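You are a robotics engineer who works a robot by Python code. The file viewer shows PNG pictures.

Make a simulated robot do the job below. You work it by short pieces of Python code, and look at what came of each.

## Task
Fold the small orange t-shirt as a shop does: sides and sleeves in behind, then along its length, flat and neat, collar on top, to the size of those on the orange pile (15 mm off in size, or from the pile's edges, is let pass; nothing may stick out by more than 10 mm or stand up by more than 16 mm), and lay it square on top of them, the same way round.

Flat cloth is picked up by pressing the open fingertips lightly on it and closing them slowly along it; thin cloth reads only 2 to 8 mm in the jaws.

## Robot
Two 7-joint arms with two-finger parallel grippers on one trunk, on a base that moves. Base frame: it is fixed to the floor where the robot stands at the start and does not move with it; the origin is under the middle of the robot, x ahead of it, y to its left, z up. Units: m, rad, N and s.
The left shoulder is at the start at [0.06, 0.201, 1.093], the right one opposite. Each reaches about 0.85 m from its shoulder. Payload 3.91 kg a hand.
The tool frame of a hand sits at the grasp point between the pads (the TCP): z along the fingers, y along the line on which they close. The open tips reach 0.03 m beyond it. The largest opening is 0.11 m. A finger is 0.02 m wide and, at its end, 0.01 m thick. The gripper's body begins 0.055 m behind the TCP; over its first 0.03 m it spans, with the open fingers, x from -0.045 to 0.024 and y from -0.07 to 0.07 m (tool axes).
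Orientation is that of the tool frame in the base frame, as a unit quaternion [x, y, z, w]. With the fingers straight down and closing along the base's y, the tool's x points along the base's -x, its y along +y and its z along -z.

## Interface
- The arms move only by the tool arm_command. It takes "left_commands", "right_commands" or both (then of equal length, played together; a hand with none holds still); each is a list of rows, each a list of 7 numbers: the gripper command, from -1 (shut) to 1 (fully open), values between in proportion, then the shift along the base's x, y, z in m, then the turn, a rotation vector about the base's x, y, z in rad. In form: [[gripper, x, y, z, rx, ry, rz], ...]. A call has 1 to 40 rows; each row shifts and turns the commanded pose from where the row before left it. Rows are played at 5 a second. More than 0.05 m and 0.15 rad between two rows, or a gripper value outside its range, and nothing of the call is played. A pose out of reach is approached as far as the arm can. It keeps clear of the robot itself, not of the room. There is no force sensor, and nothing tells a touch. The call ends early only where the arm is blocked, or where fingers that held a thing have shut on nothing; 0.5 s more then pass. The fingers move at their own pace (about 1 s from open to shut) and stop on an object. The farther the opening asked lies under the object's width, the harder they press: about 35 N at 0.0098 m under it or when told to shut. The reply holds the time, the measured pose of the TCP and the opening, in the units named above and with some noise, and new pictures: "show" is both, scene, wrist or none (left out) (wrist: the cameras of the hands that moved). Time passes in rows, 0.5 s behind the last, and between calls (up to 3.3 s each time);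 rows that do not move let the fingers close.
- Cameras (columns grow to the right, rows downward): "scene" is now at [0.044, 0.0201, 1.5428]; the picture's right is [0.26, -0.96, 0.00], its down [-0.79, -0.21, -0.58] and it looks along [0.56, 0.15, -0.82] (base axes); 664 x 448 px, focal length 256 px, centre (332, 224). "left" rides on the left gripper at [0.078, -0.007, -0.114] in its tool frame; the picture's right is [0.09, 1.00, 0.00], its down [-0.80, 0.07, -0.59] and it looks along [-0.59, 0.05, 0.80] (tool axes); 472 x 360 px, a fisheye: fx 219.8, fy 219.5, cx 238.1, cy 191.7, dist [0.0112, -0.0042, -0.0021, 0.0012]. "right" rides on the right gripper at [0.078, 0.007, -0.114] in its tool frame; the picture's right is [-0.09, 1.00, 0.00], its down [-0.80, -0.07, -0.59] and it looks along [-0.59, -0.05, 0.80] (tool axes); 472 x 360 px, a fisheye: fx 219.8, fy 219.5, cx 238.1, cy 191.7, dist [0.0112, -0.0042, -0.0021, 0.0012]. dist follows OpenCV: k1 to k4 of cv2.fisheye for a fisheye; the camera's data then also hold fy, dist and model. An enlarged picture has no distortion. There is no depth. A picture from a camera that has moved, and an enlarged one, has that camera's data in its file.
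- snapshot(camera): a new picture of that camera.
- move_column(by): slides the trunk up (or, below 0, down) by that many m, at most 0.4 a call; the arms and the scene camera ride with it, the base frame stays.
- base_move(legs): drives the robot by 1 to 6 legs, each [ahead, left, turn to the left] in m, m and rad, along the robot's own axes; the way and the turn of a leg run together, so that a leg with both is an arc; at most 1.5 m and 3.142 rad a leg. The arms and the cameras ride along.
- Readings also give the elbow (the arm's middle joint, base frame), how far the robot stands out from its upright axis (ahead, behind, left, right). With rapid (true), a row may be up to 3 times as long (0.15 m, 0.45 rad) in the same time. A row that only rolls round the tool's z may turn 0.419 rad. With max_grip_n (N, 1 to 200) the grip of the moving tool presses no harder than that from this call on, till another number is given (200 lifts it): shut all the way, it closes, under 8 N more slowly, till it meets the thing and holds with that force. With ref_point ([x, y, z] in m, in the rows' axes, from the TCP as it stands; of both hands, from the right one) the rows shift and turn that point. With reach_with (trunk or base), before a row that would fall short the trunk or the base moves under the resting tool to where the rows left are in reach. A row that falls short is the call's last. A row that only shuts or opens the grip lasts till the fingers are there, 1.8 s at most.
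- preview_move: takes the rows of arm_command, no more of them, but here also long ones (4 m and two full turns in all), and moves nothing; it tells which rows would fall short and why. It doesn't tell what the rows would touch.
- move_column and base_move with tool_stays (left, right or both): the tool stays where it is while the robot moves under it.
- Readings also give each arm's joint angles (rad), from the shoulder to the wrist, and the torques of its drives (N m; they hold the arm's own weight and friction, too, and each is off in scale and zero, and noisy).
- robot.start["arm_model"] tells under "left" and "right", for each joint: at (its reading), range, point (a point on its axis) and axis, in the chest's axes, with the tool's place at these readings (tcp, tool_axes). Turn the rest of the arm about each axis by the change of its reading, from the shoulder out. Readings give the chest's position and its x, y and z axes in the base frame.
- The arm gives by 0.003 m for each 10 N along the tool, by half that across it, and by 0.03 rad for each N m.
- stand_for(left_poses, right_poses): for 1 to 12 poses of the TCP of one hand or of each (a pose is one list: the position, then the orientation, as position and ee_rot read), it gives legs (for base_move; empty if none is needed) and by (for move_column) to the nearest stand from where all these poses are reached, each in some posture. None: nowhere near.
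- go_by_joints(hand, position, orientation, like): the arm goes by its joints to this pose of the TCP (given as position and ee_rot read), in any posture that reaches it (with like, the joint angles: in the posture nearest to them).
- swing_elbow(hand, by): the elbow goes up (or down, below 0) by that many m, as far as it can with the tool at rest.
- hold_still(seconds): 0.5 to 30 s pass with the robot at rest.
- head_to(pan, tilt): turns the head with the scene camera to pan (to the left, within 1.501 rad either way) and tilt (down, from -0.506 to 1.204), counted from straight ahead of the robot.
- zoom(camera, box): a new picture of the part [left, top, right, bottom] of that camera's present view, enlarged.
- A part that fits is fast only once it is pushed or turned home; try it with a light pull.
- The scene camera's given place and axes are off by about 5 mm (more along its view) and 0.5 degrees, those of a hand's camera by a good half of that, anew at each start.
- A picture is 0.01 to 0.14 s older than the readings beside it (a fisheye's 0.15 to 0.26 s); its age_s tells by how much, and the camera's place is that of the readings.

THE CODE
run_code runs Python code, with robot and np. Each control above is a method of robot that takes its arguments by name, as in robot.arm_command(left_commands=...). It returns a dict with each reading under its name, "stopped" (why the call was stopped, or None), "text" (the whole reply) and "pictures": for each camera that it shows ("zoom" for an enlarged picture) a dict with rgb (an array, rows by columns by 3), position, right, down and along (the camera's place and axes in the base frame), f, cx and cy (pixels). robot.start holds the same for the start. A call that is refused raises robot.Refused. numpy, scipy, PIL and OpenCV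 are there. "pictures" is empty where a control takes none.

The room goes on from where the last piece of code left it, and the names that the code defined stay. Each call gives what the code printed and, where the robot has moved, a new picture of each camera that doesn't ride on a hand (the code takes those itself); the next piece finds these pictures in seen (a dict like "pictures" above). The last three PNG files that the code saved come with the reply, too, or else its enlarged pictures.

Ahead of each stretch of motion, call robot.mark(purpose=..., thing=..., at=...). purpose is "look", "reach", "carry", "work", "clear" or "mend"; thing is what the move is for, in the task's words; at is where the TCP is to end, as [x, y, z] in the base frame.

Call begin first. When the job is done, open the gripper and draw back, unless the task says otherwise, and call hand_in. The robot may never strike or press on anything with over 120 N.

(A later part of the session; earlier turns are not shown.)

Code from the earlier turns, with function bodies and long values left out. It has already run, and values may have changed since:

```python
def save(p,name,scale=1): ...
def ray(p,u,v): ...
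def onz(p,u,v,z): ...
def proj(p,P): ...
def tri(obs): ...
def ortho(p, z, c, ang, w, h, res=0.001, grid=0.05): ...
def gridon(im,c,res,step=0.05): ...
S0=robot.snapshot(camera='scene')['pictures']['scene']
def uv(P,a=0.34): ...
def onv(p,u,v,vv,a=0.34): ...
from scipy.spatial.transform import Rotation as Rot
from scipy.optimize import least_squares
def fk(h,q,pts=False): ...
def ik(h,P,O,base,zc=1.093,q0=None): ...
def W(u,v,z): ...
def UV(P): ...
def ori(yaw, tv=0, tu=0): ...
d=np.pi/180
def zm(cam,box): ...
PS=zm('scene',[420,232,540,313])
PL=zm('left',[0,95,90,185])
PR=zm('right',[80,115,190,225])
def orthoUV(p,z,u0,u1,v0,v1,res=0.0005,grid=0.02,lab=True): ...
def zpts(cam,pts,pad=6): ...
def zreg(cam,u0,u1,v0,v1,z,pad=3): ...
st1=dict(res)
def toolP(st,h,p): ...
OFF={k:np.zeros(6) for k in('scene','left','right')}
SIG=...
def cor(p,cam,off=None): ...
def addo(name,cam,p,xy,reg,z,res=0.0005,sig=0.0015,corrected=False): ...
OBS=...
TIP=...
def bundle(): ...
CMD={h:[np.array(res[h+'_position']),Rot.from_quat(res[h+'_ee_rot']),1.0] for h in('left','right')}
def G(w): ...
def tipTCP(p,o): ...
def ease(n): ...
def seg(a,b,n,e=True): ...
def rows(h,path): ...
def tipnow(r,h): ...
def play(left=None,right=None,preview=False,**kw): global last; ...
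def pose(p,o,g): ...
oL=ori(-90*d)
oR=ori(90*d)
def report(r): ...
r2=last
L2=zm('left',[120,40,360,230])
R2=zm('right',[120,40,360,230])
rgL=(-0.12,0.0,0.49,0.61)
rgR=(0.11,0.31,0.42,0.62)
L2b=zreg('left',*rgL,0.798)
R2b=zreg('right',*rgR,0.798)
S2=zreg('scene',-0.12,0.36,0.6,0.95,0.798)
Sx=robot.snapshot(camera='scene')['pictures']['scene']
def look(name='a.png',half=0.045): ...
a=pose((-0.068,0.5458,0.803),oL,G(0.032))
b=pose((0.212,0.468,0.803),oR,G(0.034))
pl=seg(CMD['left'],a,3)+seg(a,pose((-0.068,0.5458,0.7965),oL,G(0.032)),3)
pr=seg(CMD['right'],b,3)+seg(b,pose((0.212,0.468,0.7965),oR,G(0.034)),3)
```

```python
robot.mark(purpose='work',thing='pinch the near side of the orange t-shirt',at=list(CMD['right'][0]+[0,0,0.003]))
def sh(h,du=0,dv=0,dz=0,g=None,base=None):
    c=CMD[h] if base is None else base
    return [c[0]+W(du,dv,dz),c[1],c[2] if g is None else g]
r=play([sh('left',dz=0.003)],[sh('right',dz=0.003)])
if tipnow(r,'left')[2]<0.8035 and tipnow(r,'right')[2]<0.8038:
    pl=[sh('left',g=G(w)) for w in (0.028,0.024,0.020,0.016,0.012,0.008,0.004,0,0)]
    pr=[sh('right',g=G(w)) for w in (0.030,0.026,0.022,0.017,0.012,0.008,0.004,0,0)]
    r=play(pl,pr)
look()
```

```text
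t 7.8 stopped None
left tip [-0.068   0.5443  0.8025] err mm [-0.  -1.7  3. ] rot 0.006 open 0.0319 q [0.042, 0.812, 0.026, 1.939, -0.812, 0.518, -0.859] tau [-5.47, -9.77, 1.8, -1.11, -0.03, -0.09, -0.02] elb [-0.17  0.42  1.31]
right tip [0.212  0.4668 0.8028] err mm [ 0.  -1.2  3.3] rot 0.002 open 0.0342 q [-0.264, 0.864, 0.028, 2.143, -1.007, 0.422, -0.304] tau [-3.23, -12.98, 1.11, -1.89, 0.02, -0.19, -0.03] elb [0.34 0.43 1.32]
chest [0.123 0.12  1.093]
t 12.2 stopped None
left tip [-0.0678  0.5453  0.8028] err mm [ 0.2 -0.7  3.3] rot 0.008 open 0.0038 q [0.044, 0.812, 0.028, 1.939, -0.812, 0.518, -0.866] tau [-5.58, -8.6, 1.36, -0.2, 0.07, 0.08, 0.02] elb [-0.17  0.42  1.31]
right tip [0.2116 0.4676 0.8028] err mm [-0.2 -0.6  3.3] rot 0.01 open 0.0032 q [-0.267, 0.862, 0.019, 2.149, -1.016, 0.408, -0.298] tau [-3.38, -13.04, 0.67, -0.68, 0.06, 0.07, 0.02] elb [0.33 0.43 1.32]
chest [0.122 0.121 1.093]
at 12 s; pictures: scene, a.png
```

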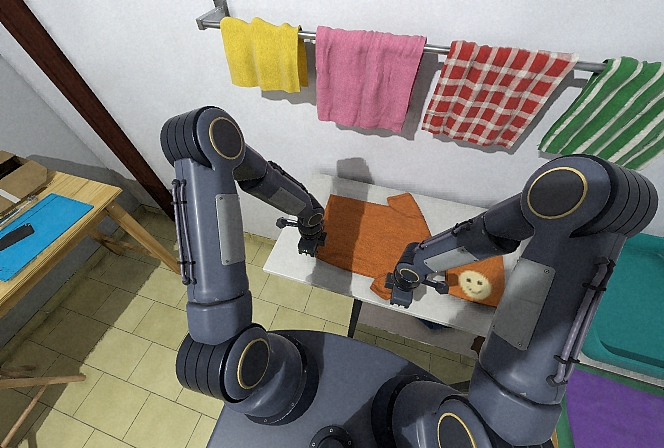

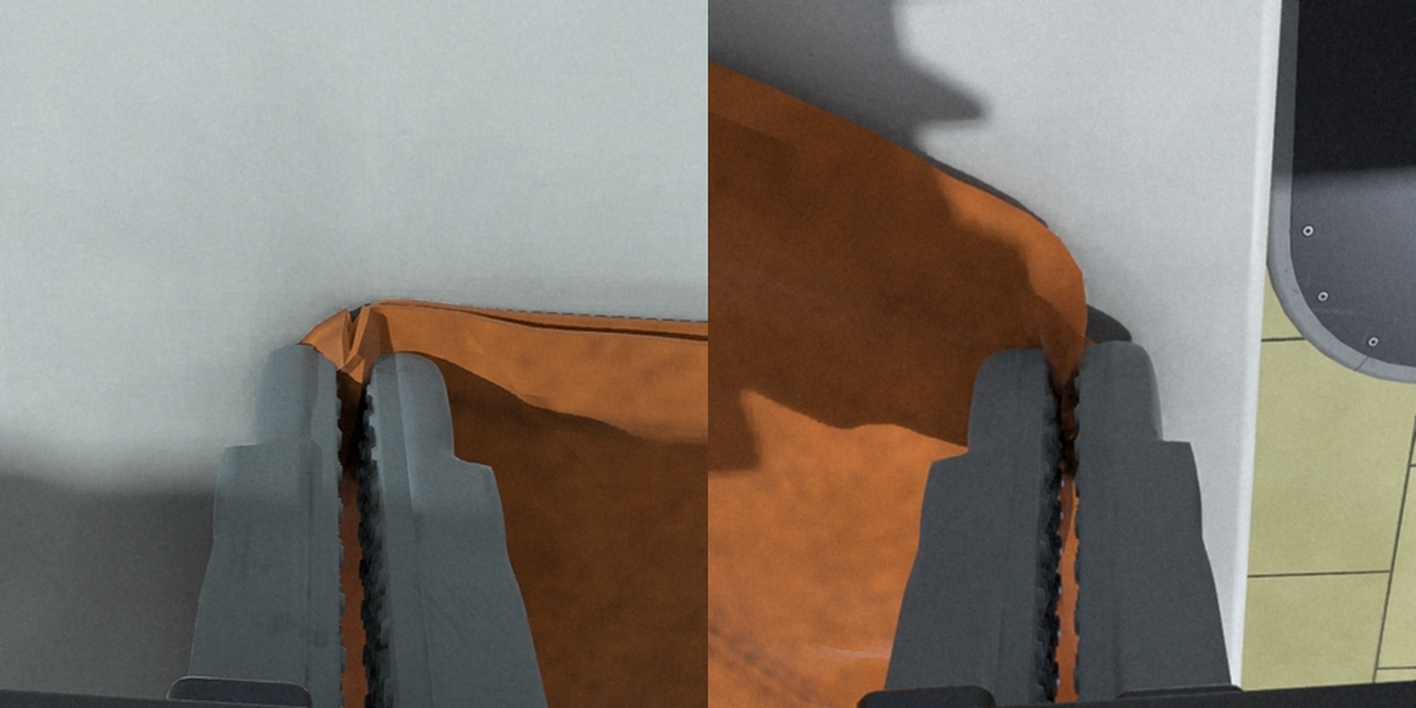

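```python
def drag(h):
    a=sh(h,dv=-0.004,dz=0.012);b=sh(h,dv=-0.085,dz=0.018)
    return seg(CMD[h],a,2)+seg(a,b,8)
pl=drag('left');pr=drag('right')
robot.mark(purpose='work',thing='draw the orange t-shirt away from the wall',at=list(pr[-1][0]))
r=play(pl,pr);look(half=0.09)
def top(name='b.png',reg=(-0.14,0.38,0.36,0.88),z=0.804,cam='scene',res=0.0005,grid=0.02):
    p=zreg(cam,*reg,z);save(orthoUV(cor(p,cam),z,*reg,res=res,grid=grid),name);return p
T1=top()
```

```text
t 14.6 stopped None
left tip [-0.0679  0.4588  0.8185] err mm [-0.  -2.1  1. ] rot 0.005 open 0.0038 q [-0.086, 0.679, -0.108, 2.25, -0.935, 0.347, -0.672] tau [-5.31, -8.73, 1.33, -0.77, 0.01, 0.08, -0.02] elb [-0.15  0.39  1.35]
right tip [0.2124 0.3821 0.8184] err mm [ 0.5 -0.8  0.9] rot 0.007 open 0.0032 q [-0.56, 0.805, -0.154, 2.41, -1.157, 0.218, 0.04] tau [-2.82, -11.96, 0.73, -1.07, 0.11, 0.02, -0.02] elb [0.28 0.39 1.36]
chest [0.122 0.121 1.093]
at 15 s; pictures: scene, a.png, b.png
```

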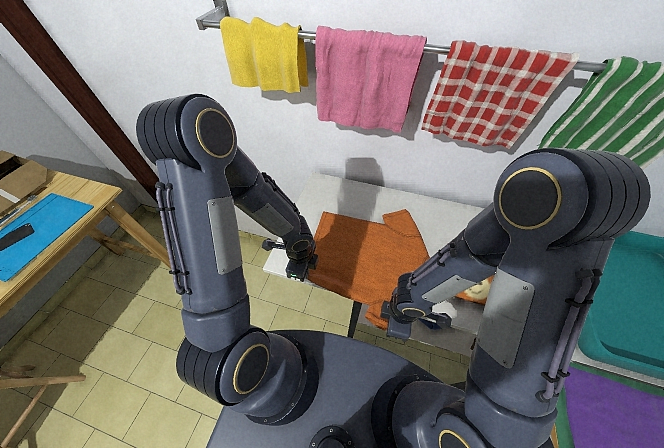

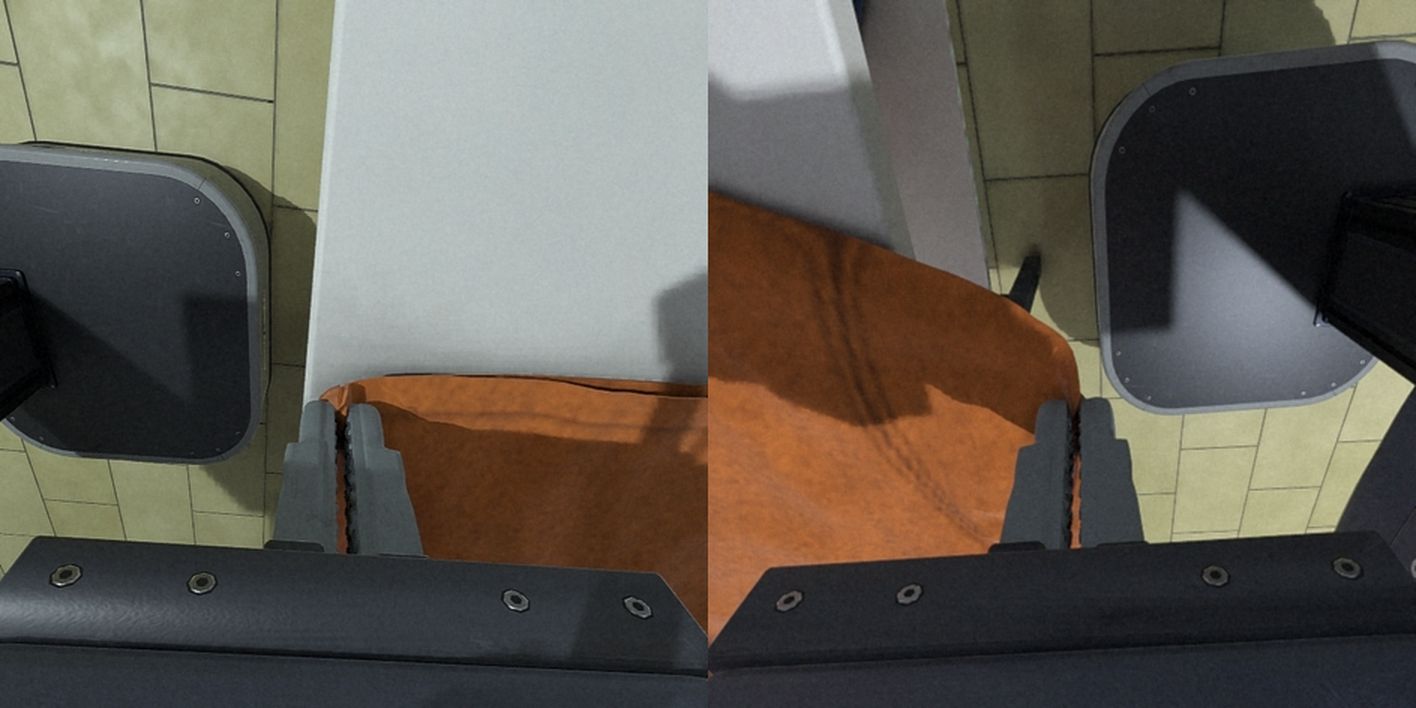

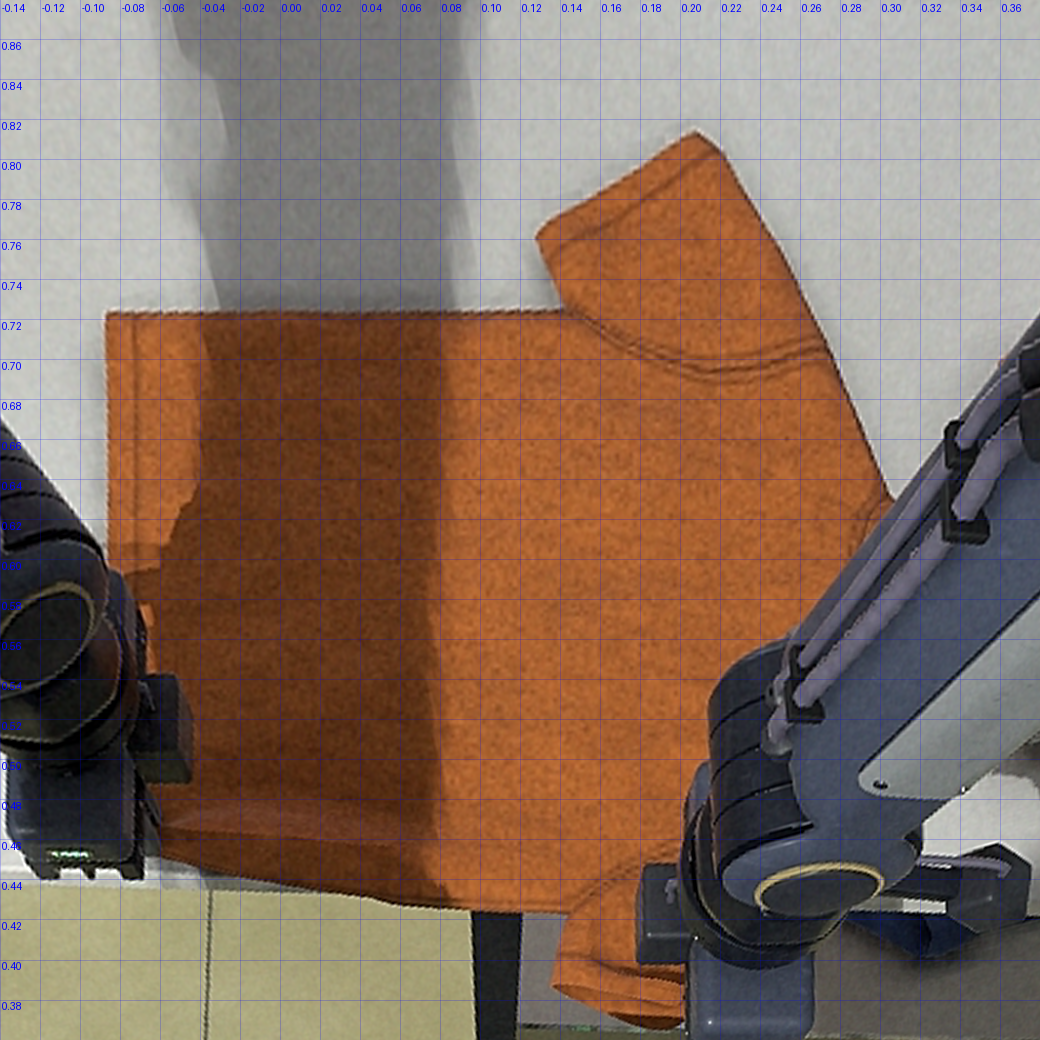

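```python
def arc(h,u,v0,v1,z0,z1,H,yaw,t0,t1,n,g=-1.):
    out=[]
    for s in ease(n):
        th=np.pi*s
        out.append(pose((u,(v0+v1)/2-(v1-v0)/2*np.cos(th),z0+(z1-z0)*s+H*np.sin(th)),ori(yaw,t0+(t1-t0)*s),g))
    return out
pl=arc('left',-0.068,0.4608,0.515,0.8175,0.817,0.014,-90*d,0,-45*d,16)
pr=arc('right',0.212,0.383,0.592,0.8175,0.818,0.076,90*d,0,-45*d,16)
play(pl,pr,preview=True)
robot.mark(purpose='work',thing='fold the near side and sleeve of the orange t-shirt in',at=list(pr[-1][0]))
r=play(pl,pr);look(half=0.08);T2=top()
```

```text
left_commands 16 max step 0.009 0.063
right_commands 16 max step 0.028 0.063
every row is in reach
t 18.4 stopped None
left tip [-0.0674  0.5136  0.818 ] err mm [ 0.6 -1.3  0.9] rot 0.003 open 0.0038 q [0.145, 1.15, 0.161, 1.339, -0.407, 1.504, -1.234] tau [-8.86, -13.62, 2.53, -1.5, 0.22, 0.64, 0.05] elb [-0.17  0.48  1.21]
right tip [0.2128 0.5908 0.8184] err mm [ 0.7 -1.3  0.4] rot 0.005 open 0.0029 q [-0.002, 1.421, 0.286, 0.836, -0.408, 1.761, -1.141] tau [-7.35, -24.99, 1.96, -4.14, 0.28, 0.47, 0.05] elb [0.34 0.51 1.14]
chest [0.122 0.122 1.093]
at 19 s; pictures: scene, a.png, b.png
```

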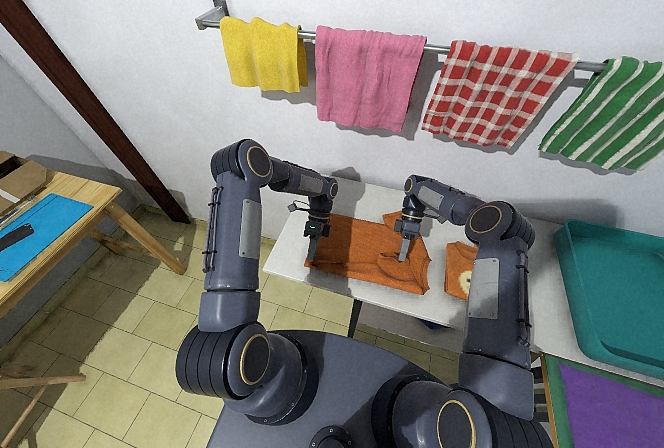

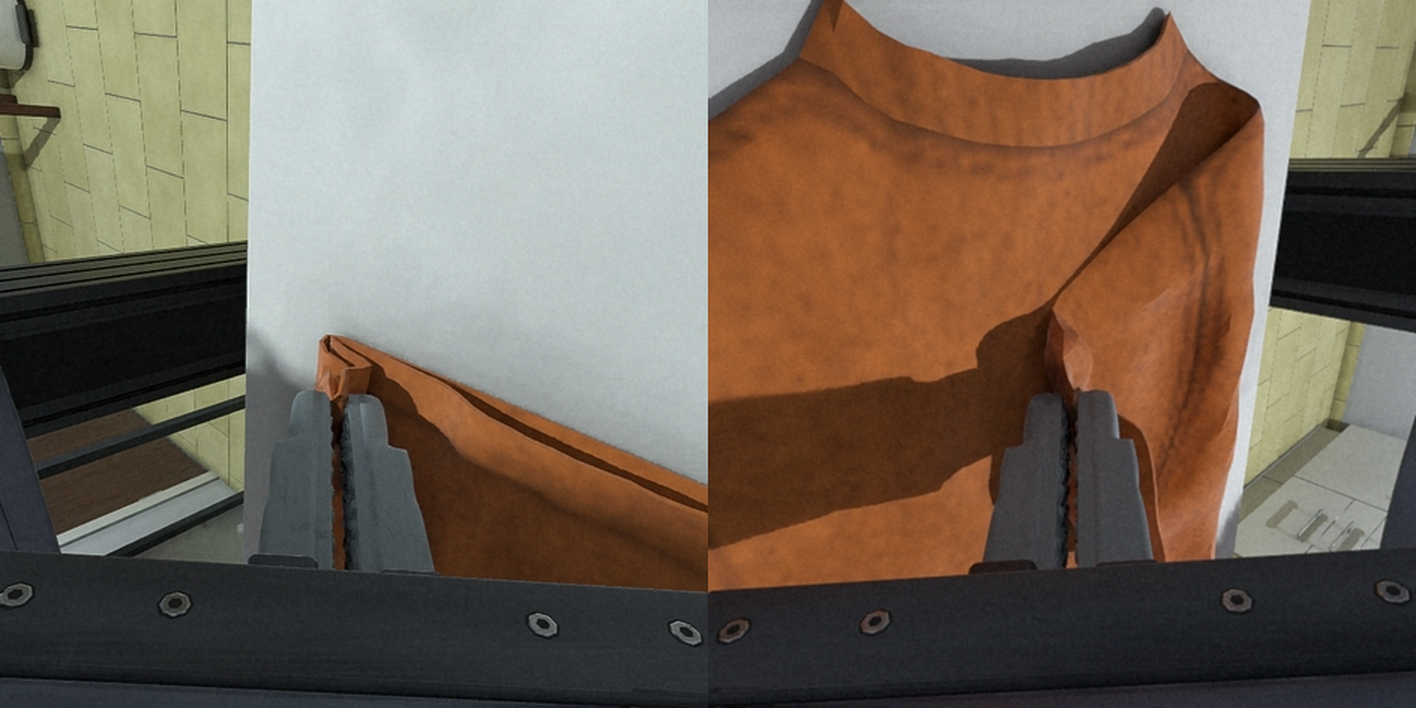

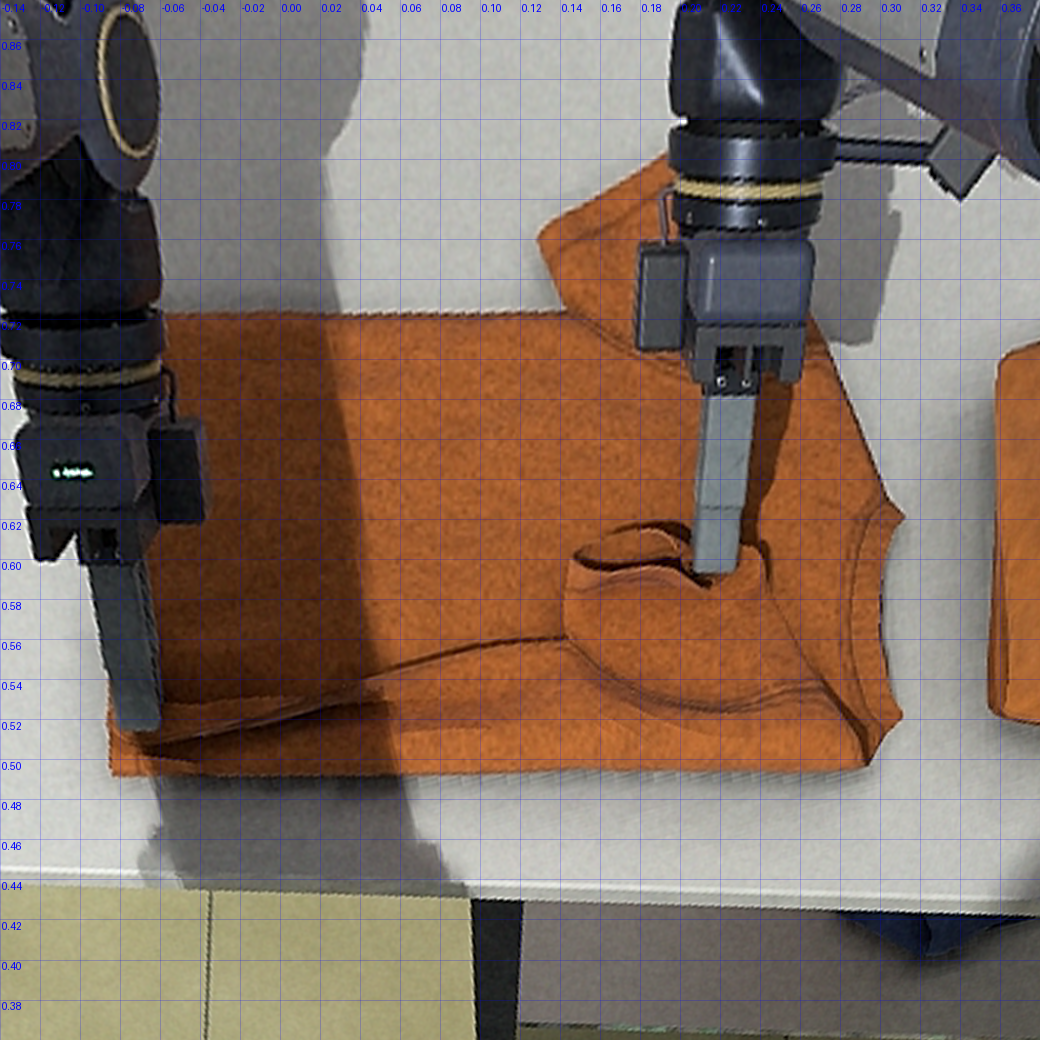

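```python
a=sh('left',dv=-0.001,dz=0.001);b=sh('right',dv=-0.006,dz=0.001)
pl=seg(CMD['left'],a,2)+[sh('left',g=G(w),base=a) for w in(0.014,0.022)]
pr=seg(CMD['right'],b,2)+[sh('right',g=G(w),base=b) for w in(0.014,0.022)]
robot.mark(purpose='clear',thing='near side of the orange t-shirt',at=list(pr[-1][0]))
r=play(pl,pr);look(half=0.05);T2=top(reg=(-0.14,0.38,0.46,0.74))
```

```text
t 20.7 stopped None
left tip [-0.068   0.5123  0.8187] err mm [-0.  -1.7  0.6] rot 0.003 open 0.0217 q [0.147, 1.147, 0.161, 1.344, -0.407, 1.503, -1.234] tau [-8.2, -13.5, 2.79, -1.66, 0.2, 0.53, 0.02] elb [-0.17  0.48  1.21]
right tip [0.2126 0.5852 0.8199] err mm [ 0.6 -0.8  0.9] rot 0.005 open 0.022 q [0.005, 1.401, 0.29, 0.876, -0.403, 1.744, -1.134] tau [-7.65, -24.1, 2.17, -4.75, 0.47, 0.54, 0.01] elb [0.34 0.51 1.15]
chest [0.122 0.122 1.093]
at 21 s; pictures: scene, a.png, b.png
```

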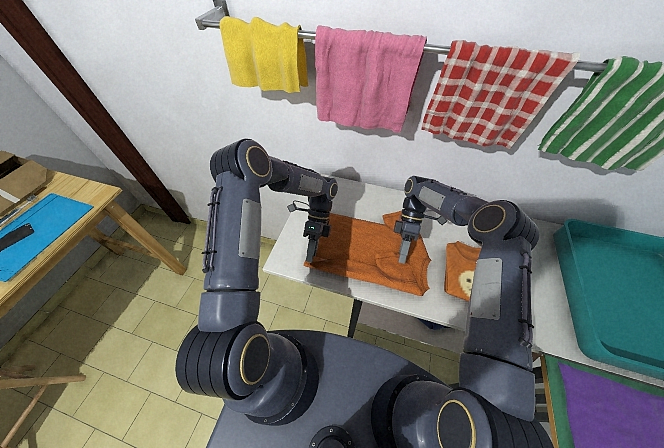

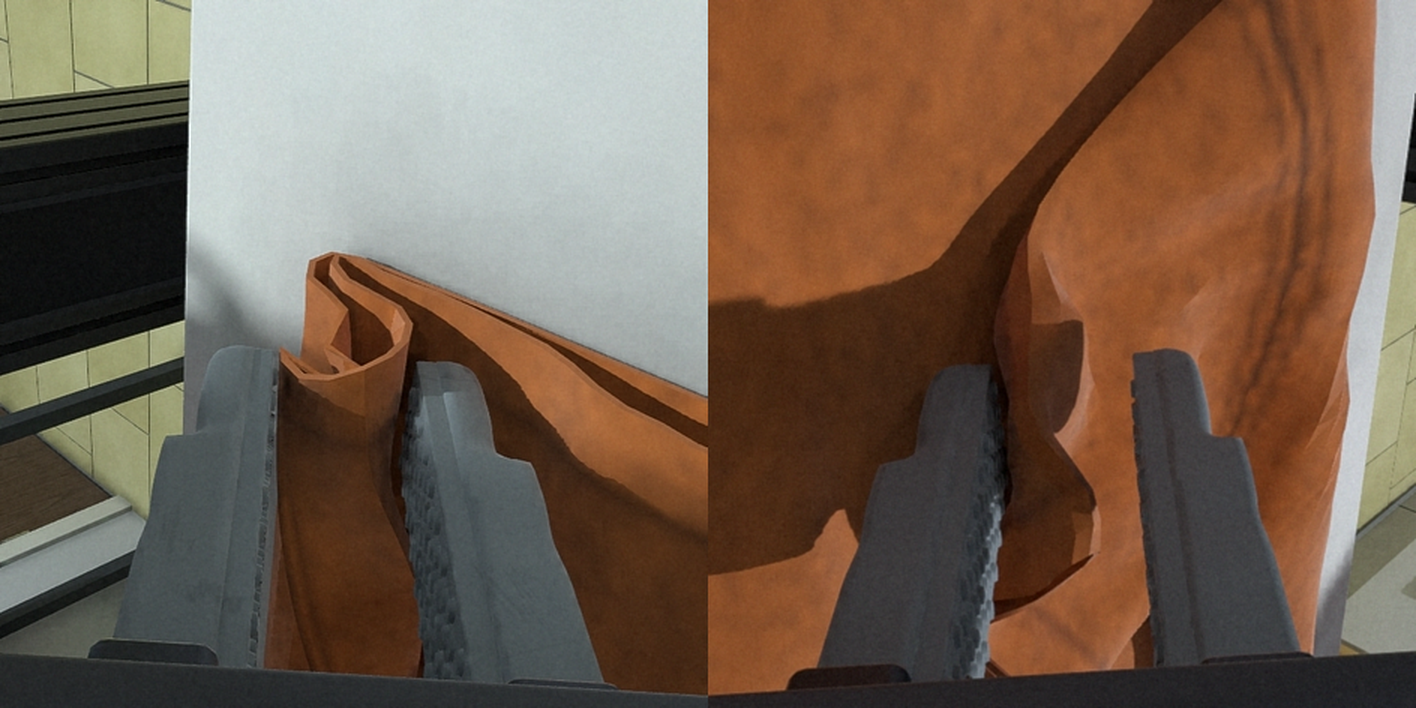

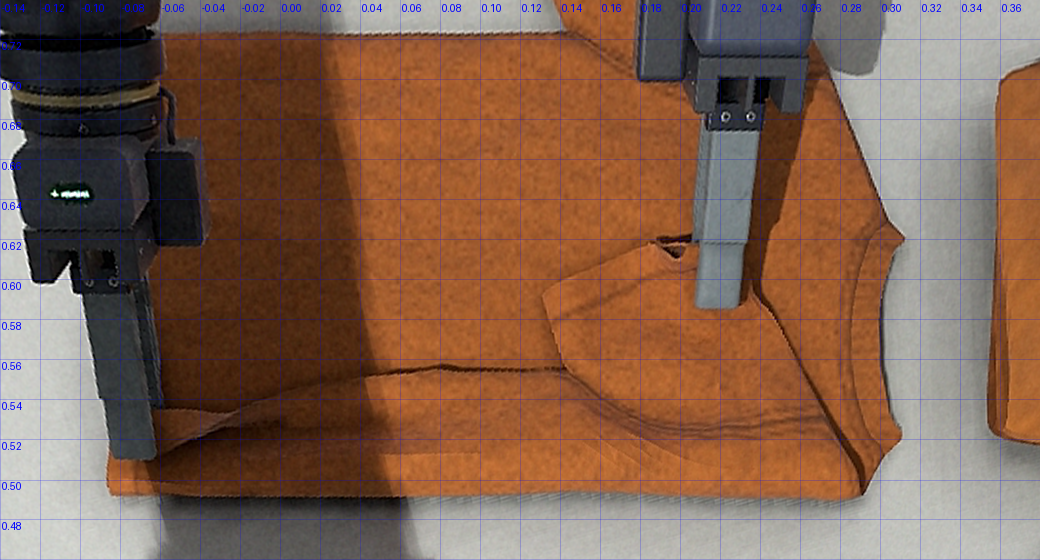

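```python
from scipy.interpolate import PchipInterpolator
def spline(h,keys,ns):
    # keys: list of (u,v,z,yaw,tv,tu,opening), first = present; ns rows per stretch
    K=np.array(keys,float);t=np.r_[0,np.cumsum(ns)];f=PchipInterpolator(t,K,axis=0)
    return [pose(tuple(k[:3]),ori(k[3],k[4],k[5]),G(k[6])) for k in f(np.arange(1,t[-1]+1))]
kl=[(-0.068,0.514,0.818,-90*d,-45*d,0,0.022),(-0.068,0.562,0.818,-90*d,-40*d,0,0.022),(-0.069,0.63,0.835,-90*d,-20*d,0,0.028),(-0.070,0.7035,0.822,-90*d,0,0,0.032)]
kr=[(0.212,0.586,0.819,90*d,-45*d,0,0.022),(0.212,0.640,0.819,90*d,-34*d,0,0.022),(0.209,0.715,0.835,90*d,-15*d,0,0.028),(0.206,0.788,0.822,90*d,0,0,0.034)]
pl=spline('left',kl,[6,4,5]);pr=spline('right',kr,[6,4,5])
play(pl,pr,preview=True)
robot.mark(purpose='reach',thing='far hem corner and sleeve of the orange t-shirt',at=list(pr[-1][0]))
r=play(pl,pr);look(half=0.05);T3=top(reg=(-0.14,0.38,0.46,0.86))
```

```text
left_commands 15 max step 0.018 0.107
right_commands 15 max step 0.019 0.095
every row is in reach
t 25.3 stopped None
left tip [-0.0699  0.7014  0.8225] err mm [ 0.  -1.9  0.5] rot 0.007 open 0.0307 q [0.086, 1.035, 0.147, 1.276, -0.606, 0.929, -1.19] tau [-8.91, -14.56, 2.99, -2.77, -0.05, 0.02, 0.04] elb [-0.16  0.47  1.25]
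right tip [0.2065 0.7869 0.8227] err mm [ 0.5 -1.   0.7] rot 0.006 open 0.0351 q [-0.082, 1.389, 0.253, 0.637, -0.63, 1.246, -1.189] tau [-7.83, -26.69, 1.55, -5.95, 0.0, -0.08, 0.03] elb [0.32 0.51 1.16]
chest [0.122 0.122 1.092]
at 25 s; pictures: scene, a.png, b.png
```

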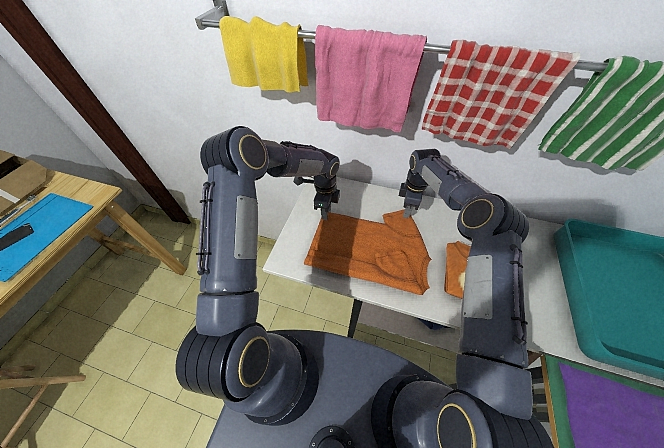

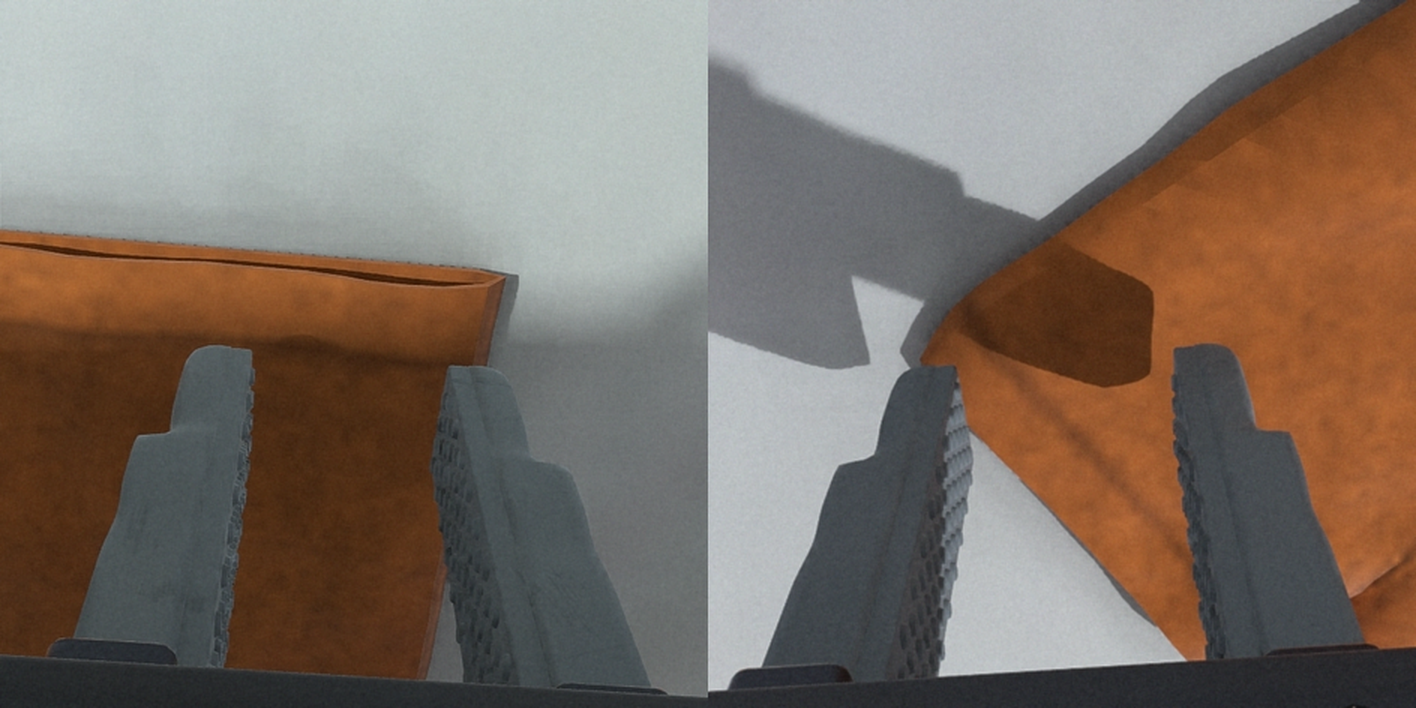

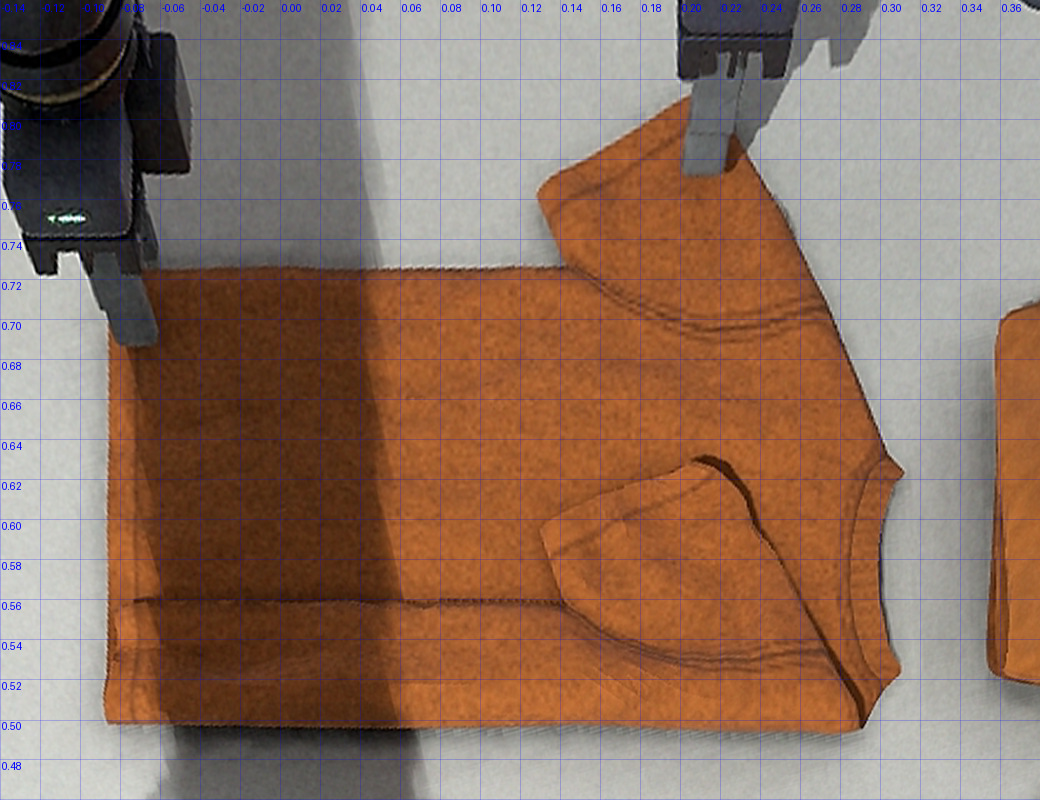

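```python
ZP={'hn':0.8025,'ct':0.8025,'ss':0.803,'ap':0.803,'hf':0.8025,'cl':0.804,'tc':0.7995}
def bundle():
    names=sorted({o[0] for o in OBS});cams=list(OFF)
    X0=[tri([(o[2],*o[3]) for o in OBS if o[0]==n])[0] for n in names]
    x0=np.r_[np.zeros(18),[.01,.055,.03],np.ravel(X0)]
    def f(x):
        off={c:x[6*i:6*i+6] for i,c in enumerate(cams)};g=x[18:21];X=x[21:].reshape(-1,3);r=[]
        for c in cams: r+=list(off[c]/SIG[c])
        r+=list((g-[.0097,.055,.0295])/[.0007,.0005,.001])
        for n,c,p,px,s in OBS: r+=list((proj(cor(p,c,off[c]),X[names.index(n)])-px)/p['f']/s)
        for n,zv in ZP.items(): r.append((X[names.index(n)][2]-zv)/0.001)
        for p,c,h,sy,sx,px in TIP: r+=list((proj(cor(p,c,off[c]),toolP(st1,h,g*[sx,sy,1]))-(np.array(px)+.5)/1.5+.5)/p['f']/0.002)
        return np.array(r)
    s=least_squares(f,x0,x_scale=0.001,loss='soft_l1');C=np.linalg.inv(s.jac.T@s.jac);sd=np.sqrt(np.diag(C))
    for i,c in enumerate(cams): OFF[c]=s.x[6*i:6*i+6];print(c,(OFF[c]*1000).round(1))
    print('tip',s.x[18:21].round(4),'rms',np.sqrt(np.mean(s.fun**2)).round(2))
    for i,n in enumerate(names): print(n,UV(s.x[21+3*i:24+3*i]).round(4),sd[23+3*i].round(4))
bundle()
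ims=[orthoUV(cor(p,c),0.83,0.33,0.55,0.49,0.73,res=0.0004,grid=0.01) for p,c in((PS,'scene'),(PR,'right'),(PL,'left'))]
save(np.hstack(ims),'a.png')
save(zreg('scene',0.12,0.32,0.49,0.66,0.805),'b.png',1.5)
rg1=(-0.12,-0.02,0.66,0.76);rg2=(0.16,0.26,0.74,0.84)
save(np.hstack([orthoUV(cor(zreg('left',*rg1,0.803),'left'),0.803,*rg1,res=0.0002,grid=0.01),orthoUV(cor(zreg('right',*rg2,0.803),'right'),0.803,*rg2,res=0.0002,grid=0.01)]),'c.png')
```

```text
scene [ -0.6  -7.6 -10.4   0.3  -0.    2.7]
left [-2.5 -1.3  1.2  0.6  1.1  3.4]
right [ 1.2 -1.1 -2.   1.4  7.7 -2.4]
tip [0.0096 0.0554 0.0278] rms 0.71
ap [0.1476 0.5263 0.8023] 0.001
cf [0.314  0.7278 0.8028] 0.0022
cl [0.1312 0.4924 0.8042] 0.0008
cn [0.3159 0.6307 0.802 ] 0.0019
ct [0.2149 0.4405 0.8031] 0.0009
e1 [0.4181 0.5698 0.8248] 0.0072
e2 [0.4486 0.5682 0.8271] 0.0065
hf [-0.0863  0.8253  0.8024] 0.001
hn [-0.0835  0.5244  0.8027] 0.0009
ss [0.2806 0.5536 0.8018] 0.0013
tc [-0.2088  0.449   0.7992] 0.001
at 25 s; pictures: a.png, b.png, c.png
```

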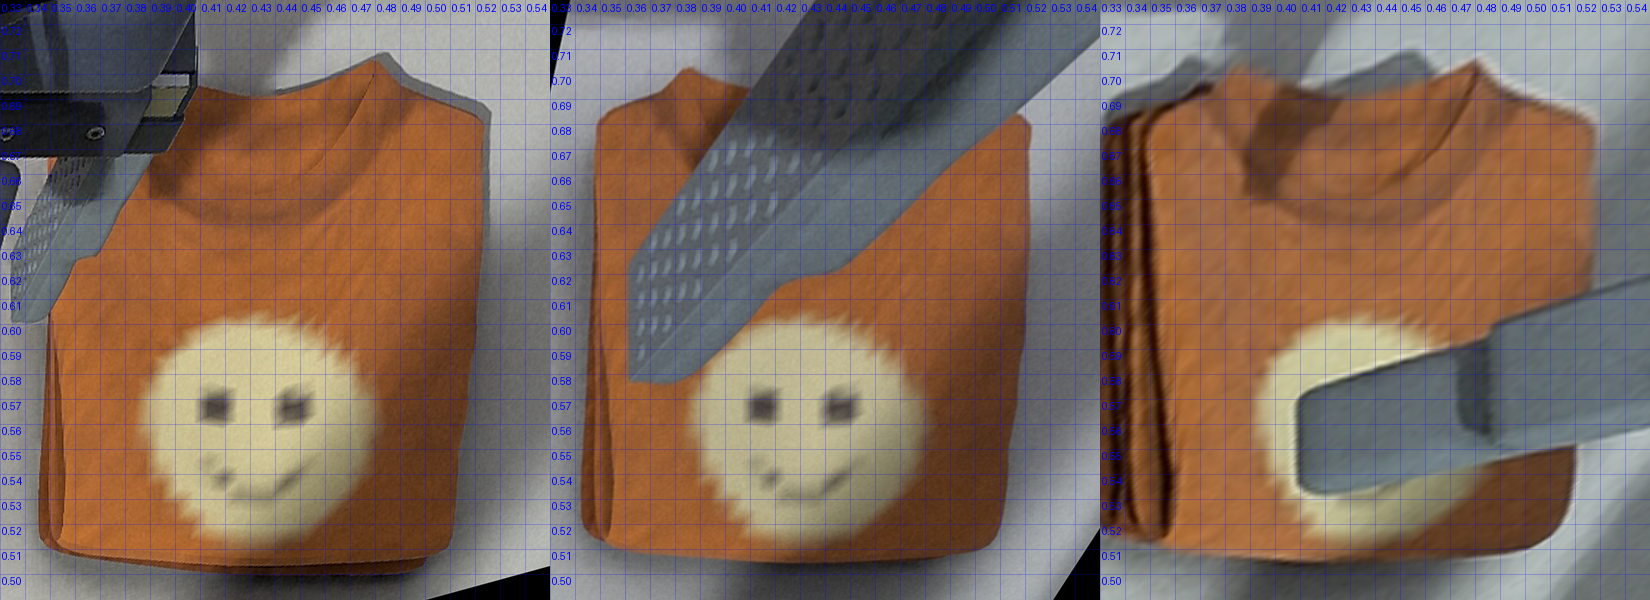

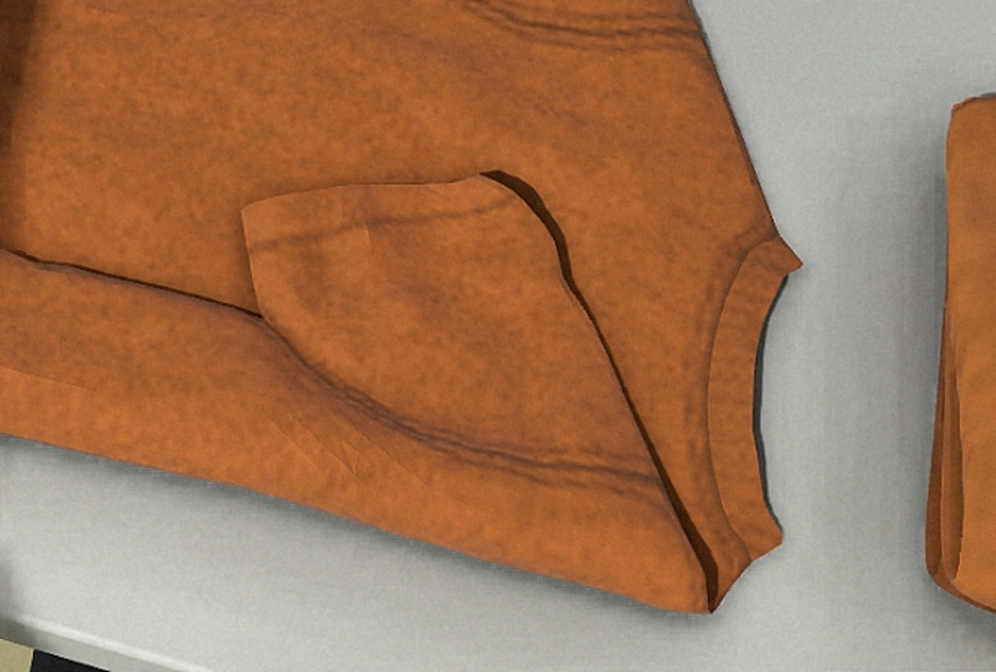

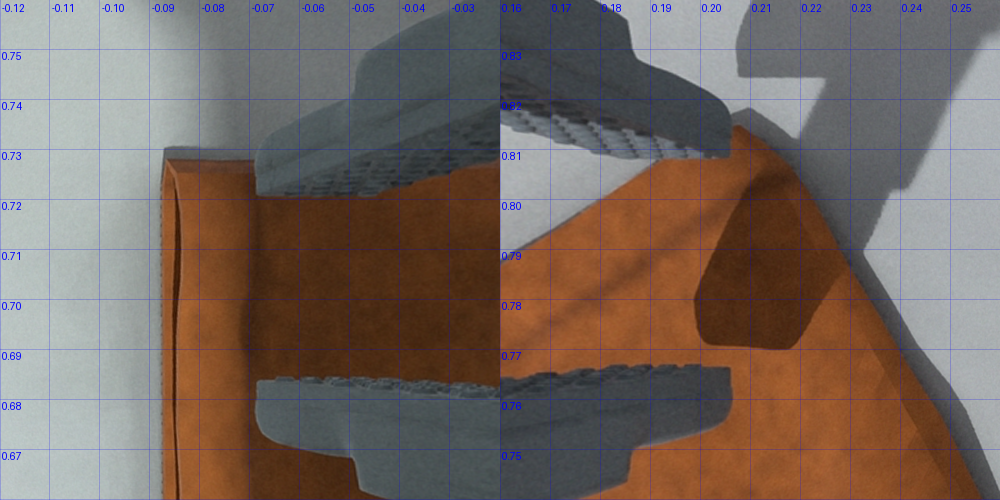

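```python
a=pose((-0.070,0.7075,0.7997),oL,G(0.032));b=pose((0.207,0.7895,0.7997),oR,G(0.034))
a0=sh('left',dz=0.008,base=a);b0=sh('right',dz=0.008,base=b)
pl=seg(CMD['left'],a0,2)+seg(a0,a,2)+[a];pr=seg(CMD['right'],b0,2)+seg(b0,b,2)+[b]
robot.mark(purpose='reach',thing='far hem corner and sleeve of the orange t-shirt',at=list(b[0]))
r=play(pl,pr);rgrasp=r
ok=all(0.0015<np.array(r[h+'_position'])[2]-CMD[h][0][2]<0.005 for h in('left','right'))
if ok:
    robot.mark(purpose='work',thing='pinch the far side of the orange t-shirt',at=list(b[0]))
    pl=[sh('left',g=G(w)) for w in (0.027,0.022,0.017,0.012,0.008,0.004,0)]
    pr=[sh('right',g=G(w)) for w in (0.029,0.024,0.018,0.012,0.008,0.004,0)]
    r=play(pl,pr)
look();T3=top(reg=(-0.14,0.38,0.46,0.86))
```

```text
t 27.2 stopped None
left tip [-0.0698  0.7062  0.8026] err mm [ 0.2 -1.1  2.9] rot 0.007 open 0.0307 q [0.093, 1.087, 0.138, 1.237, -0.611, 0.911, -1.196] tau [-7.99, -13.16, 2.11, -2.34, -0.15, -0.18, 0.04] elb [-0.16  0.48  1.23]
right tip [0.2074 0.7886 0.8032] err mm [ 0.5 -0.9  3.5] rot 0.003 open 0.0339 q [-0.073, 1.428, 0.244, 0.614, -0.634, 1.218, -1.194] tau [-6.51, -22.64, 1.11, -4.18, -0.04, -0.08, -0.01] elb [0.32 0.51 1.15]
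chest [0.122 0.121 1.092]
t 49.4 stopped None
left tip [-0.0696  0.7059  0.8028] err mm [ 0.5 -1.7  3.1] rot 0.004 open 0.0035 q [0.089, 1.082, 0.134, 1.25, -0.618, 0.899, -1.189] tau [-8.07, -13.14, 2.25, -2.17, -0.1, -0.09, 0.03] elb [-0.16  0.48  1.23]
right tip [0.2075 0.7885 0.8034] err mm [ 0.6 -1.1  3.7] rot 0.007 open 0.0052 q [-0.072, 1.424, 0.244, 0.621, -0.632, 1.215, -1.189] tau [-7.28, -22.12, 1.34, -4.45, 0.19, -0.01, 0.01] elb [0.32 0.51 1.15]
chest [0.122 0.122 1.092]
at 50 s; pictures: scene, a.png, b.png
```

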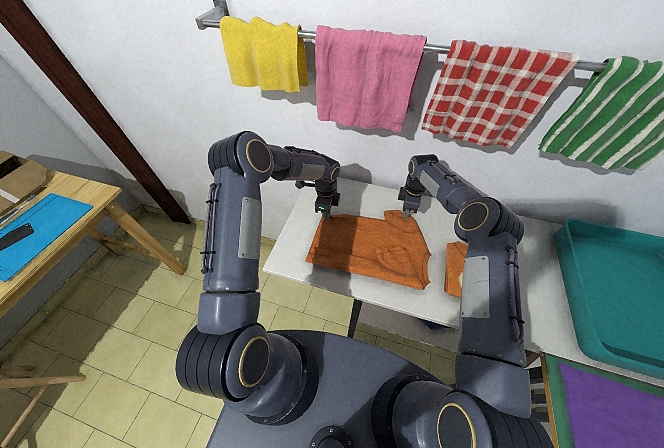

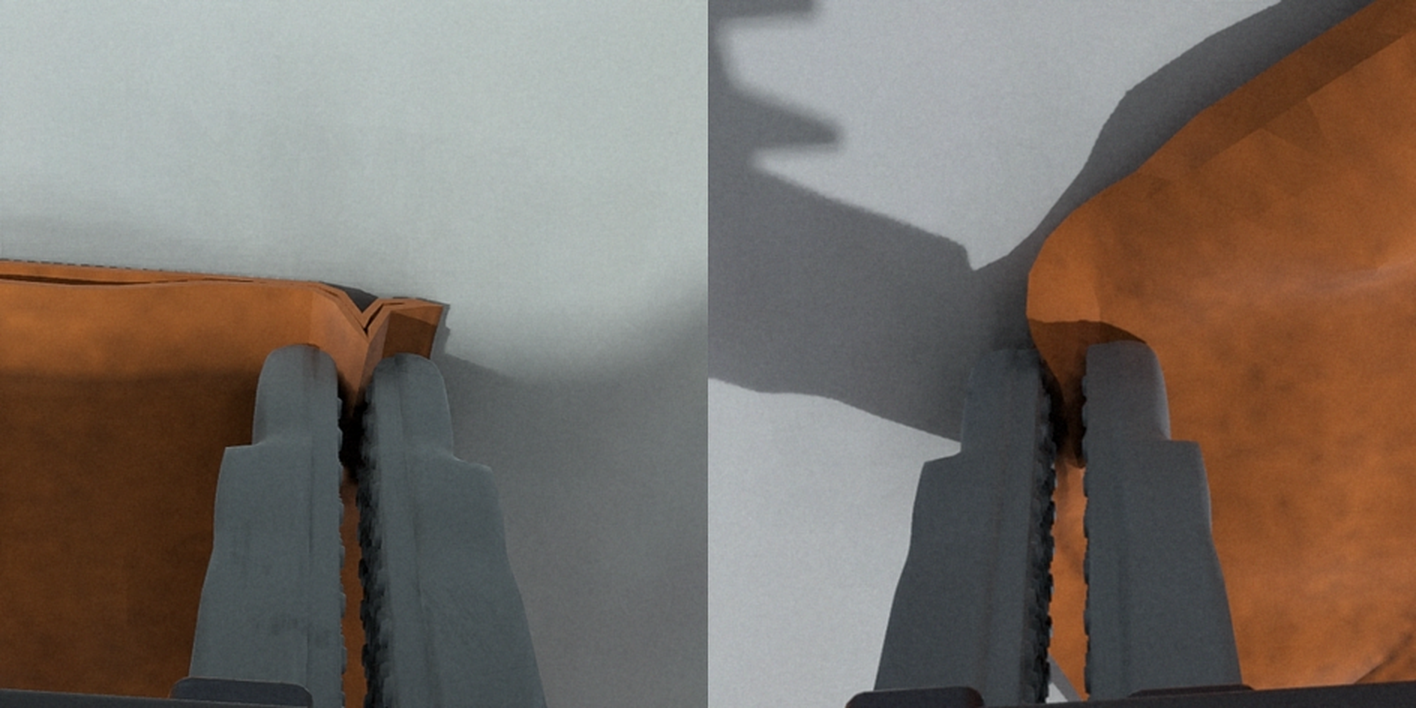

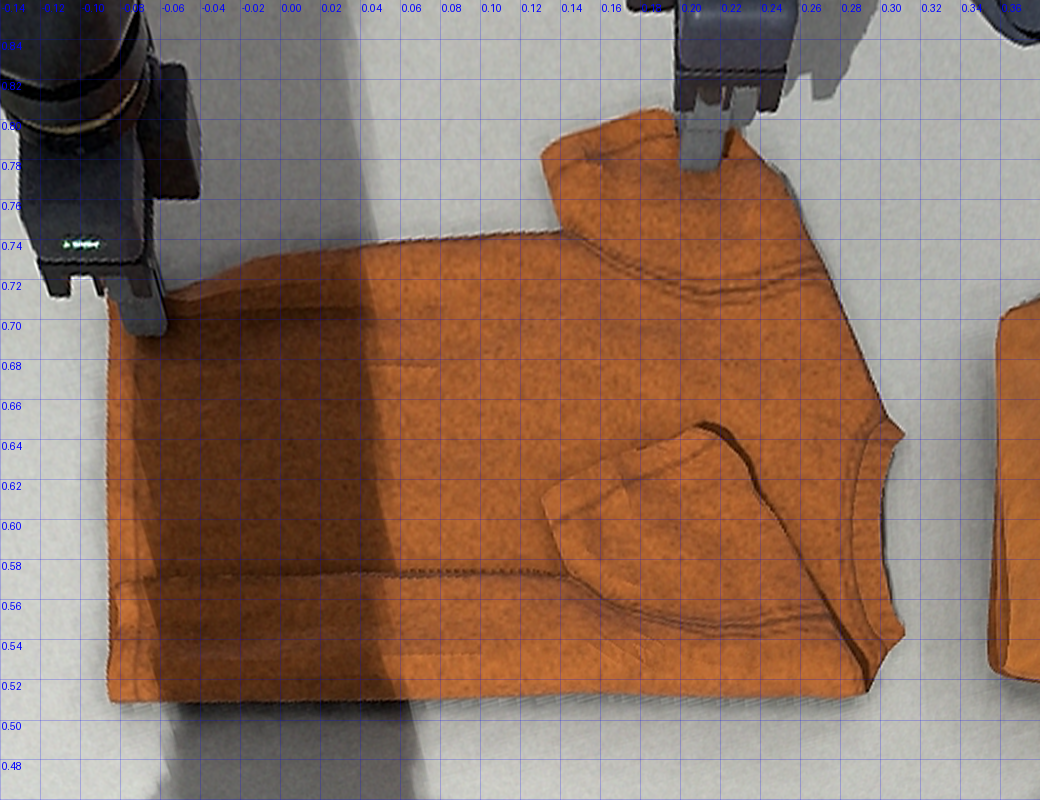

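```python
def arc2(h,u,v0,v1,z0,z1,H,yaw,t1,n):
    out=[]
    for s in ease(n):
        th=np.pi*s
        zb=z0+(z1-z0)*min(1,s*1.0)
        out.append(pose((u,(v0+v1)/2-(v1-v0)/2*np.cos(th),zb+H*np.sin(th)),ori(yaw,t1*s),-1.))
    return out
pl=arc2('left',-0.070,0.7075,0.6615,0.804,0.8175,0.016,-90*d,45*d,16)
pr=arc2('right',0.207,0.7895,0.589,0.804,0.824,0.076,90*d,45*d,16)
play(pl,pr,preview=True)
for p in pr[:8]: print(UV(p[0]-p[1].apply([0,0,0.205])).round(3))
```

```text
left_commands 16 max step 0.008 0.063
right_commands 16 max step 0.027 0.063
every row is in reach
[0.207 0.782 1.048]
[0.207 0.771 1.059]
[0.207 0.756 1.071]
[0.207 0.734 1.084]
[0.207 0.707 1.095]
[0.207 0.675 1.104]
[0.207 0.638 1.108]
[0.207 0.6   1.107]
at 50 s; pictures: scene
```

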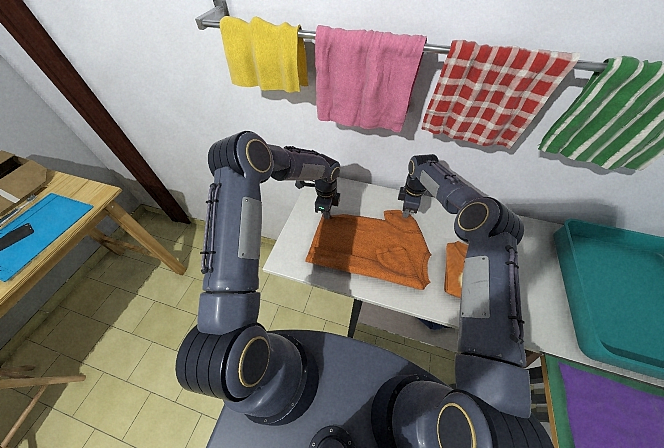

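```python
robot.mark(purpose='work',thing='fold the far side and sleeve of the orange t-shirt in',at=list(pr[-1][0]))
r=play(pl,pr);look(half=0.08);T4=top(reg=(-0.14,0.38,0.46,0.76))
```

```text
t 54.4 stopped None
left tip [-0.07    0.6595  0.8194] err mm [-0.1 -2.   1.9] rot 0.005 open 0.0035 q [-0.716, 1.333, -0.981, 2.073, -0.38, -0.757, -0.677] tau [-6.68, -10.81, -5.24, -0.28, 0.44, -0.36, 0.01] elb [0.1  0.43 1.24]
right tip [0.207  0.5877 0.8247] err mm [-0.1 -1.2  0.7] rot 0.005 open 0.0049 q [-0.286, 1.03, 0.016, 2.232, -2.557, 0.953, 1.169] tau [-5.19, -17.09, 1.3, -1.16, -0.16, 0.45, -0.06] elb [0.31 0.46 1.28]
chest [0.123 0.121 1.093]
at 54 s; pictures: scene, a.png, b.png
```

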